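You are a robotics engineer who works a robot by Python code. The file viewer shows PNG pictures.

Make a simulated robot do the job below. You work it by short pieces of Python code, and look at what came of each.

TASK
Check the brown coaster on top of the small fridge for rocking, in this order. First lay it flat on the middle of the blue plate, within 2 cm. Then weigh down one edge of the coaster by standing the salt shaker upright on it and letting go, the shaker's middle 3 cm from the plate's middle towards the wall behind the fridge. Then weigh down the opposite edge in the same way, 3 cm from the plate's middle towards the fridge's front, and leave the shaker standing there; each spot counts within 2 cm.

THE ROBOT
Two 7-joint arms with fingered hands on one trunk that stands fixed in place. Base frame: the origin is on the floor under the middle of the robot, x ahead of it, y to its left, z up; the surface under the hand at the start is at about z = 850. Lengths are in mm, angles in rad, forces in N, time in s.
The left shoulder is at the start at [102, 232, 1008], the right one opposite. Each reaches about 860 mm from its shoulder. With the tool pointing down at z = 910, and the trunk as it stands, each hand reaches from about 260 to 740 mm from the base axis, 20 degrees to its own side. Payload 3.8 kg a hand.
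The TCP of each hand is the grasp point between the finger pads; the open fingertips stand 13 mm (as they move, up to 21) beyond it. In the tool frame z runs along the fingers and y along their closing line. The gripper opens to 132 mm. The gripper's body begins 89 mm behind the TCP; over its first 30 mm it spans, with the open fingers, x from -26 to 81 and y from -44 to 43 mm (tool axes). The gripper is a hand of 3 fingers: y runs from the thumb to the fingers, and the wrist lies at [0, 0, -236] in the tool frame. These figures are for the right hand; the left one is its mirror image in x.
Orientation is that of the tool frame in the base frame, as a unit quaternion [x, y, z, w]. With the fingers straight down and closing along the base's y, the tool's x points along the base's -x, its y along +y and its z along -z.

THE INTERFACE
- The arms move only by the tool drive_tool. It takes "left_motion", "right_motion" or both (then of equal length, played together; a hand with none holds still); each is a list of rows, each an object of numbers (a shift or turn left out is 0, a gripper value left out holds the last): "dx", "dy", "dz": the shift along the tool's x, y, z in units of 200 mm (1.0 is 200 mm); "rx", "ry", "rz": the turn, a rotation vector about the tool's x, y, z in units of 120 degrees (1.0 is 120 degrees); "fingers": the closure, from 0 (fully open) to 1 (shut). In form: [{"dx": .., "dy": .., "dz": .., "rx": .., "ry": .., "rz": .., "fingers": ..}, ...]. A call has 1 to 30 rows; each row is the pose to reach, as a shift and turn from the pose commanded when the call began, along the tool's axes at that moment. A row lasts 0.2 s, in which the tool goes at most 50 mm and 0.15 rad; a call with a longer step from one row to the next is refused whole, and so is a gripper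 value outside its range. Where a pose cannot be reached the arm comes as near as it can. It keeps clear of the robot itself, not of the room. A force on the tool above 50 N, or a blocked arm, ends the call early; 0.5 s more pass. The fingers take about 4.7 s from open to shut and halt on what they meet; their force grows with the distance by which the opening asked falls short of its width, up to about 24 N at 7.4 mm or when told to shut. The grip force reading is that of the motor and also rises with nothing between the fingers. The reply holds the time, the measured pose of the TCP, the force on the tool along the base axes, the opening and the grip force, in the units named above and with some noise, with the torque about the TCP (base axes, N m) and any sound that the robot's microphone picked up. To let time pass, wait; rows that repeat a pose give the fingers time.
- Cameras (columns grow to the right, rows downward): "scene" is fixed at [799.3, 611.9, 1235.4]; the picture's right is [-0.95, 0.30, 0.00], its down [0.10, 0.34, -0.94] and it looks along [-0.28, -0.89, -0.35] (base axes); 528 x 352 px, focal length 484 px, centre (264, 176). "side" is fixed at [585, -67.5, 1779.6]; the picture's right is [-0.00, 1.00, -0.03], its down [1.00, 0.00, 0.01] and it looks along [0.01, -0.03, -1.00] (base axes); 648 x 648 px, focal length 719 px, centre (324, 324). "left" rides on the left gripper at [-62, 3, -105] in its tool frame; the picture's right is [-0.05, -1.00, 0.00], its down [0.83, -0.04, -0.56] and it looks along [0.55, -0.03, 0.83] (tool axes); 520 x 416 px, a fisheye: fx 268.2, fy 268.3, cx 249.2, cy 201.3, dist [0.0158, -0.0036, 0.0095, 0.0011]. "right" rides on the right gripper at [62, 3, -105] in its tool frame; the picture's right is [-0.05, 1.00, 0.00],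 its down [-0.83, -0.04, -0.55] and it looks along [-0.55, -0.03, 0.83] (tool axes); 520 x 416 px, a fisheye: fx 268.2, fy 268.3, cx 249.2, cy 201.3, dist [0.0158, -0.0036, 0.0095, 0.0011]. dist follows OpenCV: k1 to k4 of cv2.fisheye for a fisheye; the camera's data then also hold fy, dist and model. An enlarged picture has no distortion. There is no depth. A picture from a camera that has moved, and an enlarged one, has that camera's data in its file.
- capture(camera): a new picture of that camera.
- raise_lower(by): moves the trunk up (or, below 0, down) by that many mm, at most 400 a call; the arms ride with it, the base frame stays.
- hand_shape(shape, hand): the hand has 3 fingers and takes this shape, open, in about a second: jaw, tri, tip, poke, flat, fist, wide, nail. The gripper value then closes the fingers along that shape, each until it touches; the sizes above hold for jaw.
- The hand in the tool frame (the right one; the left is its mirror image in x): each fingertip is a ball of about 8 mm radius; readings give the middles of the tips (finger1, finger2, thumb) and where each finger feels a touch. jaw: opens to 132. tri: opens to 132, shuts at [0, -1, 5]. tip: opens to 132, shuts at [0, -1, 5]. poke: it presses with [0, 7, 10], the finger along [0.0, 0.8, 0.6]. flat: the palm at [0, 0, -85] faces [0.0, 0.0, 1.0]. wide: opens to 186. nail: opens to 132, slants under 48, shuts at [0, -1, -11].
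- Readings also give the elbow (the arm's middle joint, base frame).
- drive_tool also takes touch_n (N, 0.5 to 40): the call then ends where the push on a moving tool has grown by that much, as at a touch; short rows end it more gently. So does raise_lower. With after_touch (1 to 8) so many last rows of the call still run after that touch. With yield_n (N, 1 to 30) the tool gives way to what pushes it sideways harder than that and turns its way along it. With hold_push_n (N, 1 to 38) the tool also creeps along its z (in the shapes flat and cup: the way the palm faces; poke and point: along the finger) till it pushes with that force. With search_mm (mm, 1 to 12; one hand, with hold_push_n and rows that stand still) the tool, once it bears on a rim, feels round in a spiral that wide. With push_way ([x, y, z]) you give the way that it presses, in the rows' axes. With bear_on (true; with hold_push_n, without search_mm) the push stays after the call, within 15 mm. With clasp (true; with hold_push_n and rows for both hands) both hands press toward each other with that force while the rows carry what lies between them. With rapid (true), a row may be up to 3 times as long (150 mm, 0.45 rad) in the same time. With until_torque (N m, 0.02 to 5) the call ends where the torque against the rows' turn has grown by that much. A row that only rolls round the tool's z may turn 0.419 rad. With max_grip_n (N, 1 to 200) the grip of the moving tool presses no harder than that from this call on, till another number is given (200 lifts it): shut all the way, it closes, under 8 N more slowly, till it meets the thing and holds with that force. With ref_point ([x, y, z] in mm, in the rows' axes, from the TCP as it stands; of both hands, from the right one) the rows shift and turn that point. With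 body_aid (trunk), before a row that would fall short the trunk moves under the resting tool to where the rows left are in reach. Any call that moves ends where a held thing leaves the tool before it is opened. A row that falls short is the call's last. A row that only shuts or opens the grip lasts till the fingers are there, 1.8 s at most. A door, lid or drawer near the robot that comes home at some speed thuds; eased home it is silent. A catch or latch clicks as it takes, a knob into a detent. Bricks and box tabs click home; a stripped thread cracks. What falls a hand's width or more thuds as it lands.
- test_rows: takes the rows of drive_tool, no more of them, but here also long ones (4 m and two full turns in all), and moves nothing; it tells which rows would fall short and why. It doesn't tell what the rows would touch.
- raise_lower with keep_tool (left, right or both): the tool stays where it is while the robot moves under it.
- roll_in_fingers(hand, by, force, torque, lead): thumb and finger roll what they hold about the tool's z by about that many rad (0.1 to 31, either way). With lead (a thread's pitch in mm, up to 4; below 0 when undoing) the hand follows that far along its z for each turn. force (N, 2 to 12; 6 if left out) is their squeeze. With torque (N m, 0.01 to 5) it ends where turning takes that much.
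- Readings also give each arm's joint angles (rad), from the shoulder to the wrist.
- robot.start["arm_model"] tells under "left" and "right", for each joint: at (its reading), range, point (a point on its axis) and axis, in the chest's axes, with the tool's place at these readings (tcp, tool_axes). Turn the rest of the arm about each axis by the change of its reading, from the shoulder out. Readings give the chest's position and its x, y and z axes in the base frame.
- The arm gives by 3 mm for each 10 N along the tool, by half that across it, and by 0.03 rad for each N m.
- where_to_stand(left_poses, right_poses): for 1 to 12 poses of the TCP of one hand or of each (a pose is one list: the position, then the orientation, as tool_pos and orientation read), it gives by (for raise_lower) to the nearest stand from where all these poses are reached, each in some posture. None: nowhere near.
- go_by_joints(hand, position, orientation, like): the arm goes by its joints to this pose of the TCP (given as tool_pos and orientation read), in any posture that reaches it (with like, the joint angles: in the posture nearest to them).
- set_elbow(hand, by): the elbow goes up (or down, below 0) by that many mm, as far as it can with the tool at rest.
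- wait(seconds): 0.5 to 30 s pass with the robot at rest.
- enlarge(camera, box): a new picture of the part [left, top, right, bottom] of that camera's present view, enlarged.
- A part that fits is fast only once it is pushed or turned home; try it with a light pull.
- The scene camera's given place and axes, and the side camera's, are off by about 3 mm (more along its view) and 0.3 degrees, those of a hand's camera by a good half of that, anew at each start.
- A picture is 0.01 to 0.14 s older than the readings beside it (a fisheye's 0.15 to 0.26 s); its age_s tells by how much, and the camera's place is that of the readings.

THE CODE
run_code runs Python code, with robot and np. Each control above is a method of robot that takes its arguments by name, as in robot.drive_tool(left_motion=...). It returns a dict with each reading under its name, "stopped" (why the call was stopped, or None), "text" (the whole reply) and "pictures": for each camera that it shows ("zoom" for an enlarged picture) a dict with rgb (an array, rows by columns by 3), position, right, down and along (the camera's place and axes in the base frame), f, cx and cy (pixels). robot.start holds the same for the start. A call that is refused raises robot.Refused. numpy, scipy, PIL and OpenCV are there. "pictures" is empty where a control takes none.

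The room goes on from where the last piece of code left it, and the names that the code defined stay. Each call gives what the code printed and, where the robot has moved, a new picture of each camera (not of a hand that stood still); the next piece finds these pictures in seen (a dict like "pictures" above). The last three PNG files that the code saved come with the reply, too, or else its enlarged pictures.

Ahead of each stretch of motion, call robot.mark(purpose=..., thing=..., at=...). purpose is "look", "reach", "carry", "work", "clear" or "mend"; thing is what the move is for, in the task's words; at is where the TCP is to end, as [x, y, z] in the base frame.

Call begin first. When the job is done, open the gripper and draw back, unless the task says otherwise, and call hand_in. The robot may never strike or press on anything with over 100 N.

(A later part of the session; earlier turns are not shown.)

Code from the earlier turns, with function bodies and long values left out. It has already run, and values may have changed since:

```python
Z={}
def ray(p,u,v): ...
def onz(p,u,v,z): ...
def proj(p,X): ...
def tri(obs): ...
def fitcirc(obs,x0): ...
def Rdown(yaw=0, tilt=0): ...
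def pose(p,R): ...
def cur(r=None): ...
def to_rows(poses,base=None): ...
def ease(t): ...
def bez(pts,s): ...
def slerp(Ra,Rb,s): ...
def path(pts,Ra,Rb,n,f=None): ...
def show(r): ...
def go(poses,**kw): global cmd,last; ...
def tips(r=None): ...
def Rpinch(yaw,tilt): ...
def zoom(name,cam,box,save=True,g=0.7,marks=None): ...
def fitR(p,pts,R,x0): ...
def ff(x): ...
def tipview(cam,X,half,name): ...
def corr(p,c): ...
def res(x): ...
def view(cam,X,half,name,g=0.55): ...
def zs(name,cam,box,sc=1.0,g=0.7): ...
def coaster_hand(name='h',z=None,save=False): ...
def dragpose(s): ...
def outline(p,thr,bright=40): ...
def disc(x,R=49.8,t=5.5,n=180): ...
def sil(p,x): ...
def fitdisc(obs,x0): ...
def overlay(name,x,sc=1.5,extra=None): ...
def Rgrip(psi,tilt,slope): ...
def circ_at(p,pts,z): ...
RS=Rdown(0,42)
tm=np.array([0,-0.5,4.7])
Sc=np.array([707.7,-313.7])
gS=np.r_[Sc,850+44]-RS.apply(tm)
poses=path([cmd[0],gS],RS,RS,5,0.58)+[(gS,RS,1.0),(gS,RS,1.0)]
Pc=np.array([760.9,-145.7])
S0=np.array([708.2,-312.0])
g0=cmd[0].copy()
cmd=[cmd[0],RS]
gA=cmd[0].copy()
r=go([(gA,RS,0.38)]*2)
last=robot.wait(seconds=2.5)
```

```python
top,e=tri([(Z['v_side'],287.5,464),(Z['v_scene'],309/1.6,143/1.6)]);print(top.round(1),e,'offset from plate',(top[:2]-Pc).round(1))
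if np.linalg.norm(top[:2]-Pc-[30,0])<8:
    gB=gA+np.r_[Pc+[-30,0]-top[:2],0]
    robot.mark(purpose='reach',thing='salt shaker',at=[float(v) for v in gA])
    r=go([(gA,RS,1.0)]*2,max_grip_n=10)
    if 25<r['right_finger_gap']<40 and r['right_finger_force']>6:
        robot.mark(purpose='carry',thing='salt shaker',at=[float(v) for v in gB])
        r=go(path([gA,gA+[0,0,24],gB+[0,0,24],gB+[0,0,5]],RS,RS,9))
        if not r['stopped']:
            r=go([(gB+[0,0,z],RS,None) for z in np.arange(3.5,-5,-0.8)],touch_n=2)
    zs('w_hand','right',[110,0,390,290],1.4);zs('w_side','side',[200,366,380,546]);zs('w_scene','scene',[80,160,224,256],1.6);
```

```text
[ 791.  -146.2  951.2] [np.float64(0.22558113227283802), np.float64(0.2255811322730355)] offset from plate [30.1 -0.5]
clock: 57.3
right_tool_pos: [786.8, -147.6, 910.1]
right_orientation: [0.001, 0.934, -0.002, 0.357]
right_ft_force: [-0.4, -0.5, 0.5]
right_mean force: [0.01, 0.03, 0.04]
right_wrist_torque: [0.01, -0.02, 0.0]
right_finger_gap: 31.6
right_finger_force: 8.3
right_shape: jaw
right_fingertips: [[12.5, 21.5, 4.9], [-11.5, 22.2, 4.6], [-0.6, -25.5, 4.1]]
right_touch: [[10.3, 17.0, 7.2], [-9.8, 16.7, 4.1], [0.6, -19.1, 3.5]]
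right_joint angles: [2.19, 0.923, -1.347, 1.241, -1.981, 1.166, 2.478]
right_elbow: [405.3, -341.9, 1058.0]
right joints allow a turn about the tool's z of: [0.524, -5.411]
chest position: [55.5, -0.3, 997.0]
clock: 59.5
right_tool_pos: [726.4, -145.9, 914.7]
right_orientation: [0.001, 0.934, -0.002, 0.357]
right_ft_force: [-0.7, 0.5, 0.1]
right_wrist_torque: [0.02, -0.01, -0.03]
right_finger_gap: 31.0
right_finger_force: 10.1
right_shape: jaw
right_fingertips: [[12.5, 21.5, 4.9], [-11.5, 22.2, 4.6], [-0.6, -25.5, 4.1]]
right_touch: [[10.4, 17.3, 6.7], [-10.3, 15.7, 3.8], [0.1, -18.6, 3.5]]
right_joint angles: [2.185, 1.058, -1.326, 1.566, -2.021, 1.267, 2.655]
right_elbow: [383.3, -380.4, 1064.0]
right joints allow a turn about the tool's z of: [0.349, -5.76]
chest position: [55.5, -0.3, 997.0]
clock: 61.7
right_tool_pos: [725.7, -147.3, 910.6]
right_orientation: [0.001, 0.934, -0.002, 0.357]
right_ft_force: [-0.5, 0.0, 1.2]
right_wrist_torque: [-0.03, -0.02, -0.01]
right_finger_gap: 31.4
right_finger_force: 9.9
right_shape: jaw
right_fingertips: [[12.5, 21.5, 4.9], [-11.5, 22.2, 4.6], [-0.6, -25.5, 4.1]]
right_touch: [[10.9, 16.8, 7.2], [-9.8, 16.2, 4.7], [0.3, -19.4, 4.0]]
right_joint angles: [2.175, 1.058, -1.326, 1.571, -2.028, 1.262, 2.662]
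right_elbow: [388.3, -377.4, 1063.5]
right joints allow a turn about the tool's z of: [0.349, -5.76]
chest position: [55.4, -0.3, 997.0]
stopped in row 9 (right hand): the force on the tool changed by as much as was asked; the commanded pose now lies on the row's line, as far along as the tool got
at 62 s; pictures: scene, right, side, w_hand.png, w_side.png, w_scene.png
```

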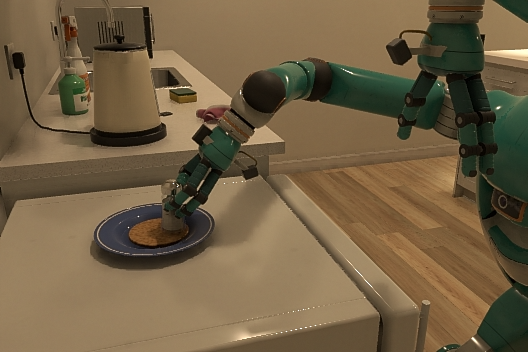

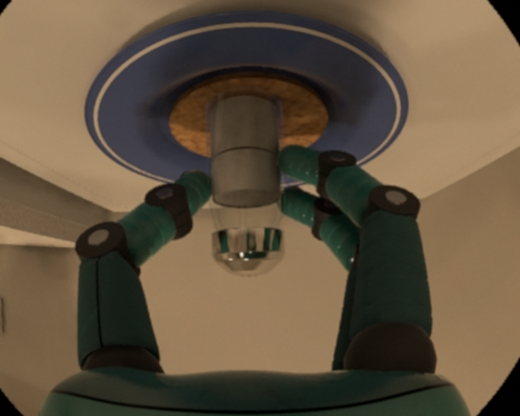

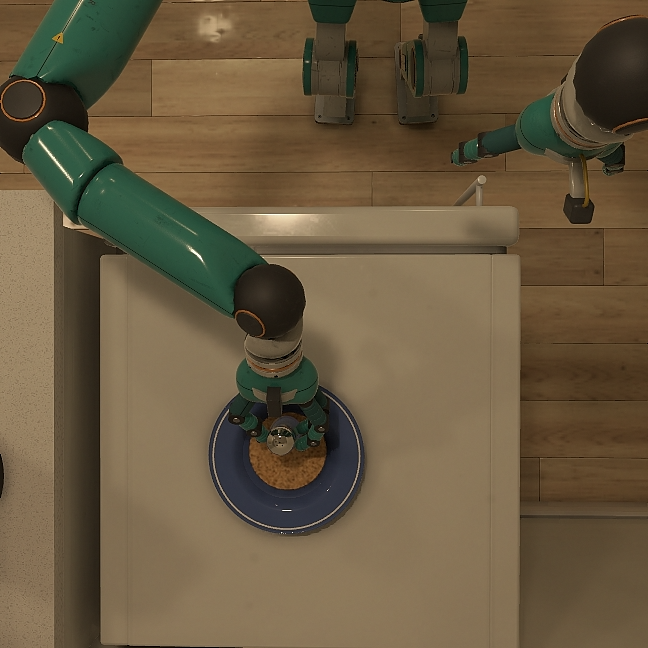

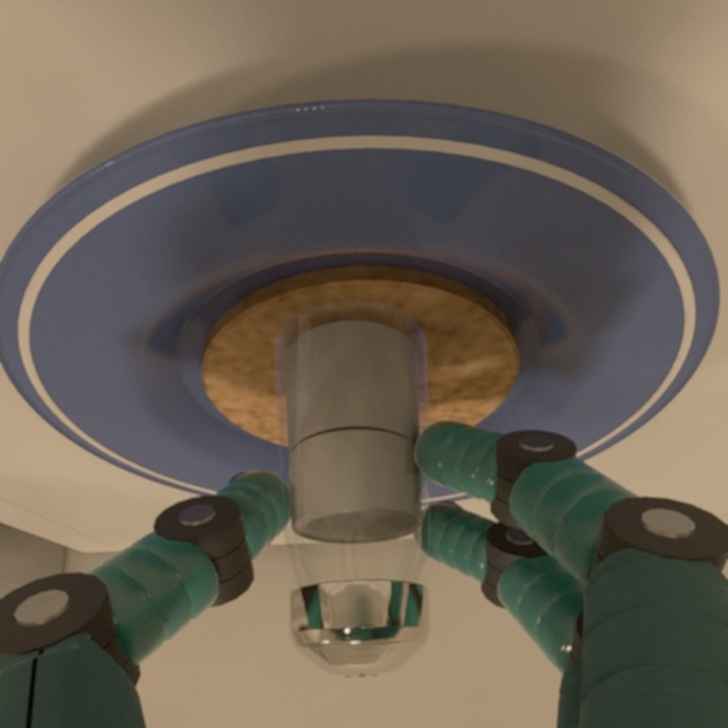

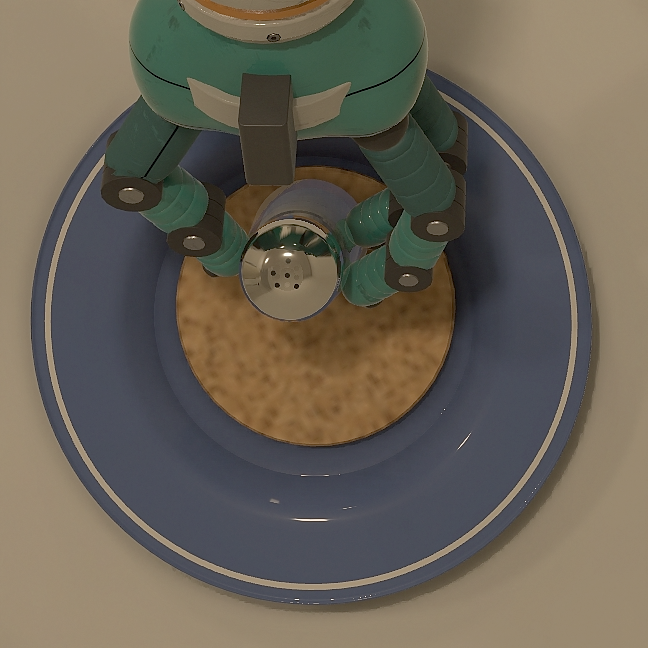

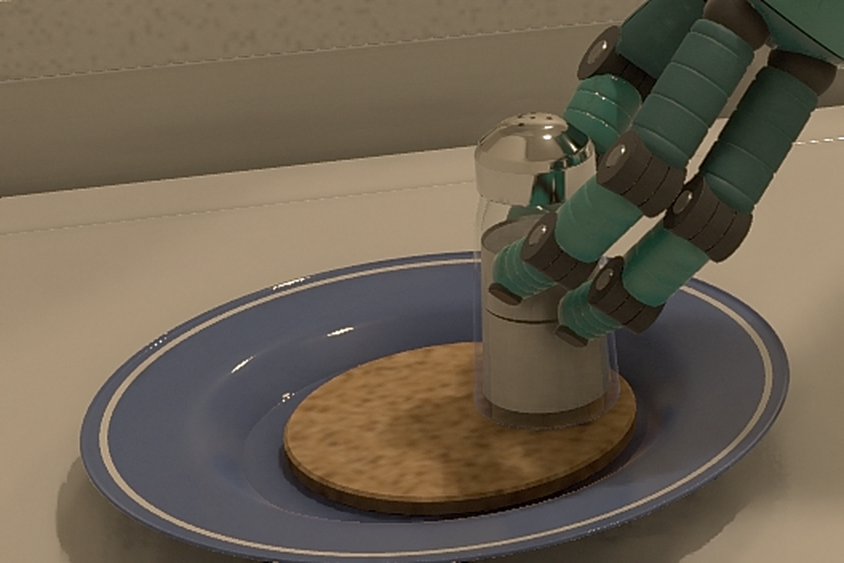

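```python
cmd=[cmd[0],RS];gB=cmd[0].copy();end=gB+[-95,-25,105]
poses=[(gB,RS,0.45)]+path([gB,gB+[-55,0,55],end],RS,RS,8,0.2)
t=robot.test_rows(right_motion=to_rows(poses))['text'];print(t)
if t.startswith('every'):
    robot.mark(purpose='clear',thing='salt shaker',at=[float(v) for v in end])
    r=go(poses)
    zs('x_side','side',[200,366,380,546]);zs('x_scene','scene',[80,160,224,256],1.6);zs('x_door','side',[430,180,540,290]);
```

```text
every row is in reach
right fingertips at the last pose, as now bent (base frame): [[626.0, -149.0, 1004.0], [644.0, -149.0, 1020.0], [634.0, -197.0, 1013.0]]
clock: 65.0
right_tool_pos: [631.2, -170.5, 1014.6]
right_orientation: [0.0, 0.934, -0.001, 0.357]
right_ft_force: [-0.2, 0.2, -0.3]
right_wrist_torque: [0.0, -0.01, -0.02]
right_finger_gap: 104.9
right_finger_force: 0.1
right_shape: jaw
right_fingertips: [[12.2, 60.7, 5.8], [-12.0, 60.9, 5.0], [0.1, -61.7, 4.2]]
right_joint angles: [2.339, 1.264, -1.215, 1.857, -1.841, 1.499, 2.7]
right_elbow: [336.1, -428.3, 1111.1]
right joints allow a turn about the tool's z of: [0.349, -5.76]
chest position: [55.5, -0.3, 996.7]
at 65 s; pictures: scene, right, side, x_side.png, x_scene.png, x_door.png
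```

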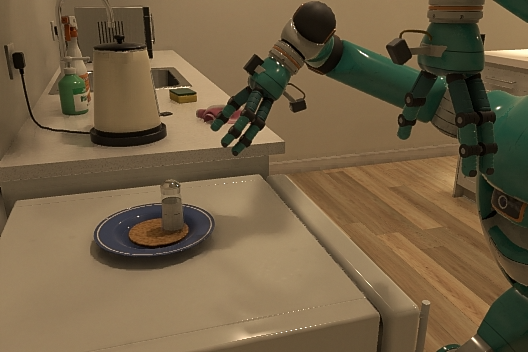

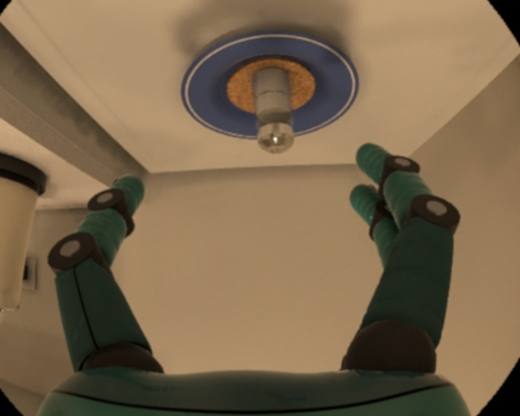

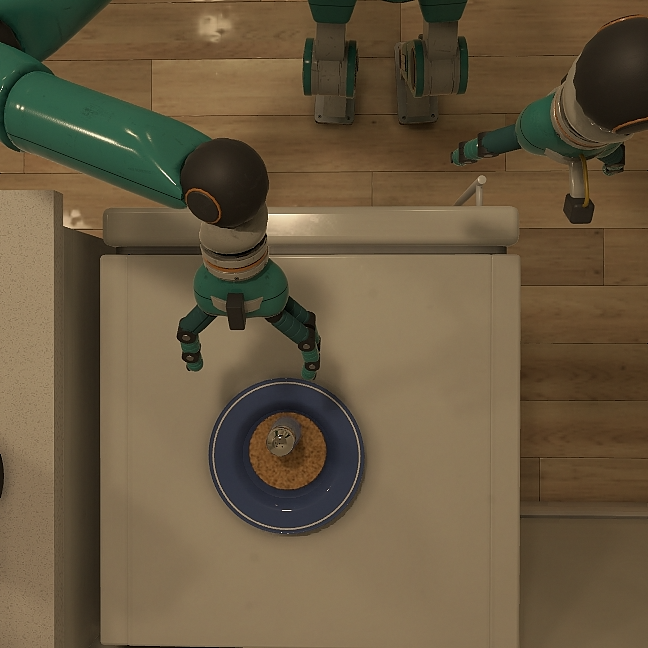

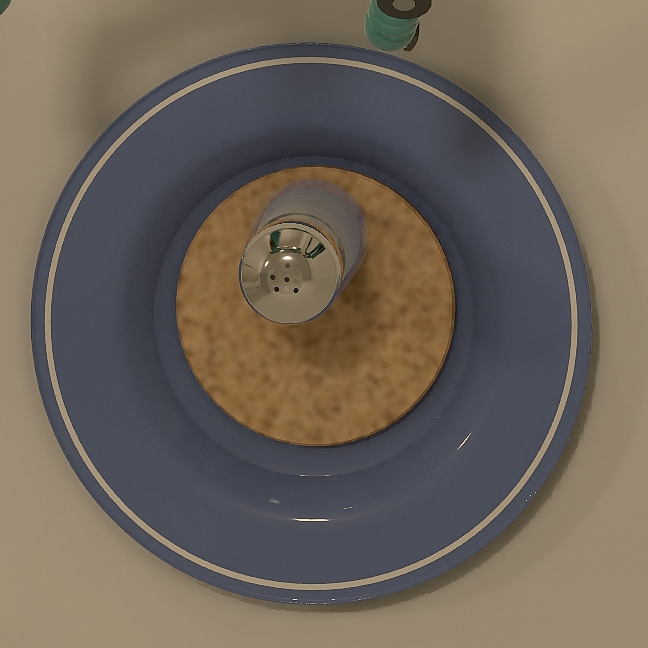

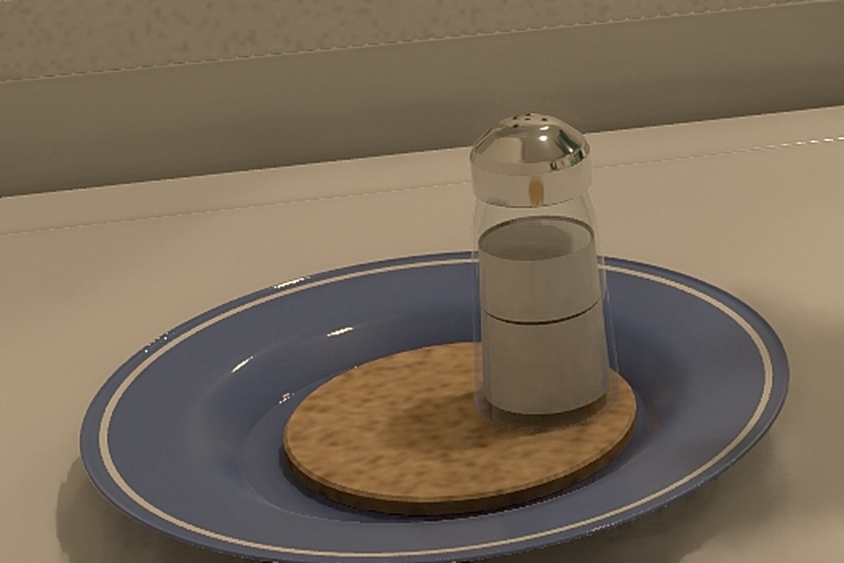

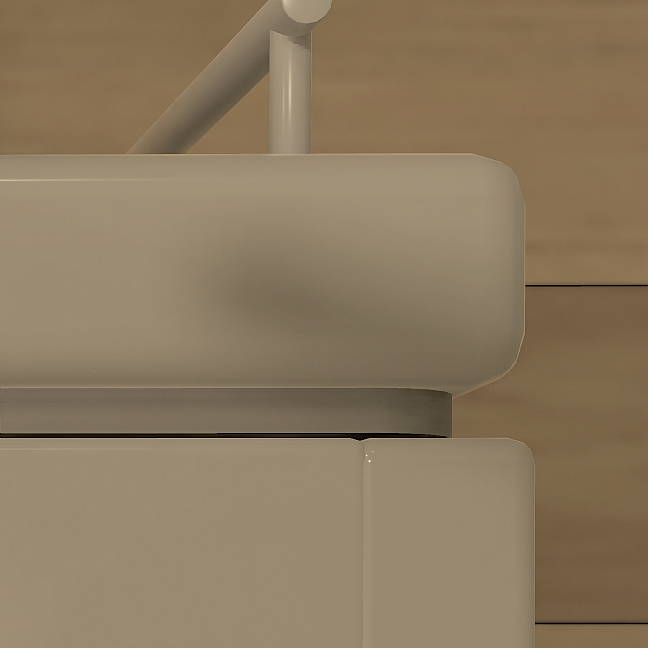

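```python
pl=circ_at(Z['x_side'],[(48.5,324),(574.5,324),(312,587),(312,60)],870.9)
co=circ_at(Z['x_side'],[(176,307),(455,307),(316,166),(316,446)],863)
top,e=tri([(Z['x_side'],286.5,280),(Z['x_scene'],528/1.6,119/1.6)])
print('plate',pl,'coaster off',co[:2]-pl[:2],'shaker off',(top[:2]-pl[:2]).round(1),top.round(1))
```

```text
plate [ 760.9 -145.7   93.1] coaster off [-4.8  0.9] shaker off [-29.4  -0.9] [ 731.5 -146.6  951.4]
at 65 s; pictures: none, as the robot has not moved
```

Request:
hand_in()

```text
Handed in.
```

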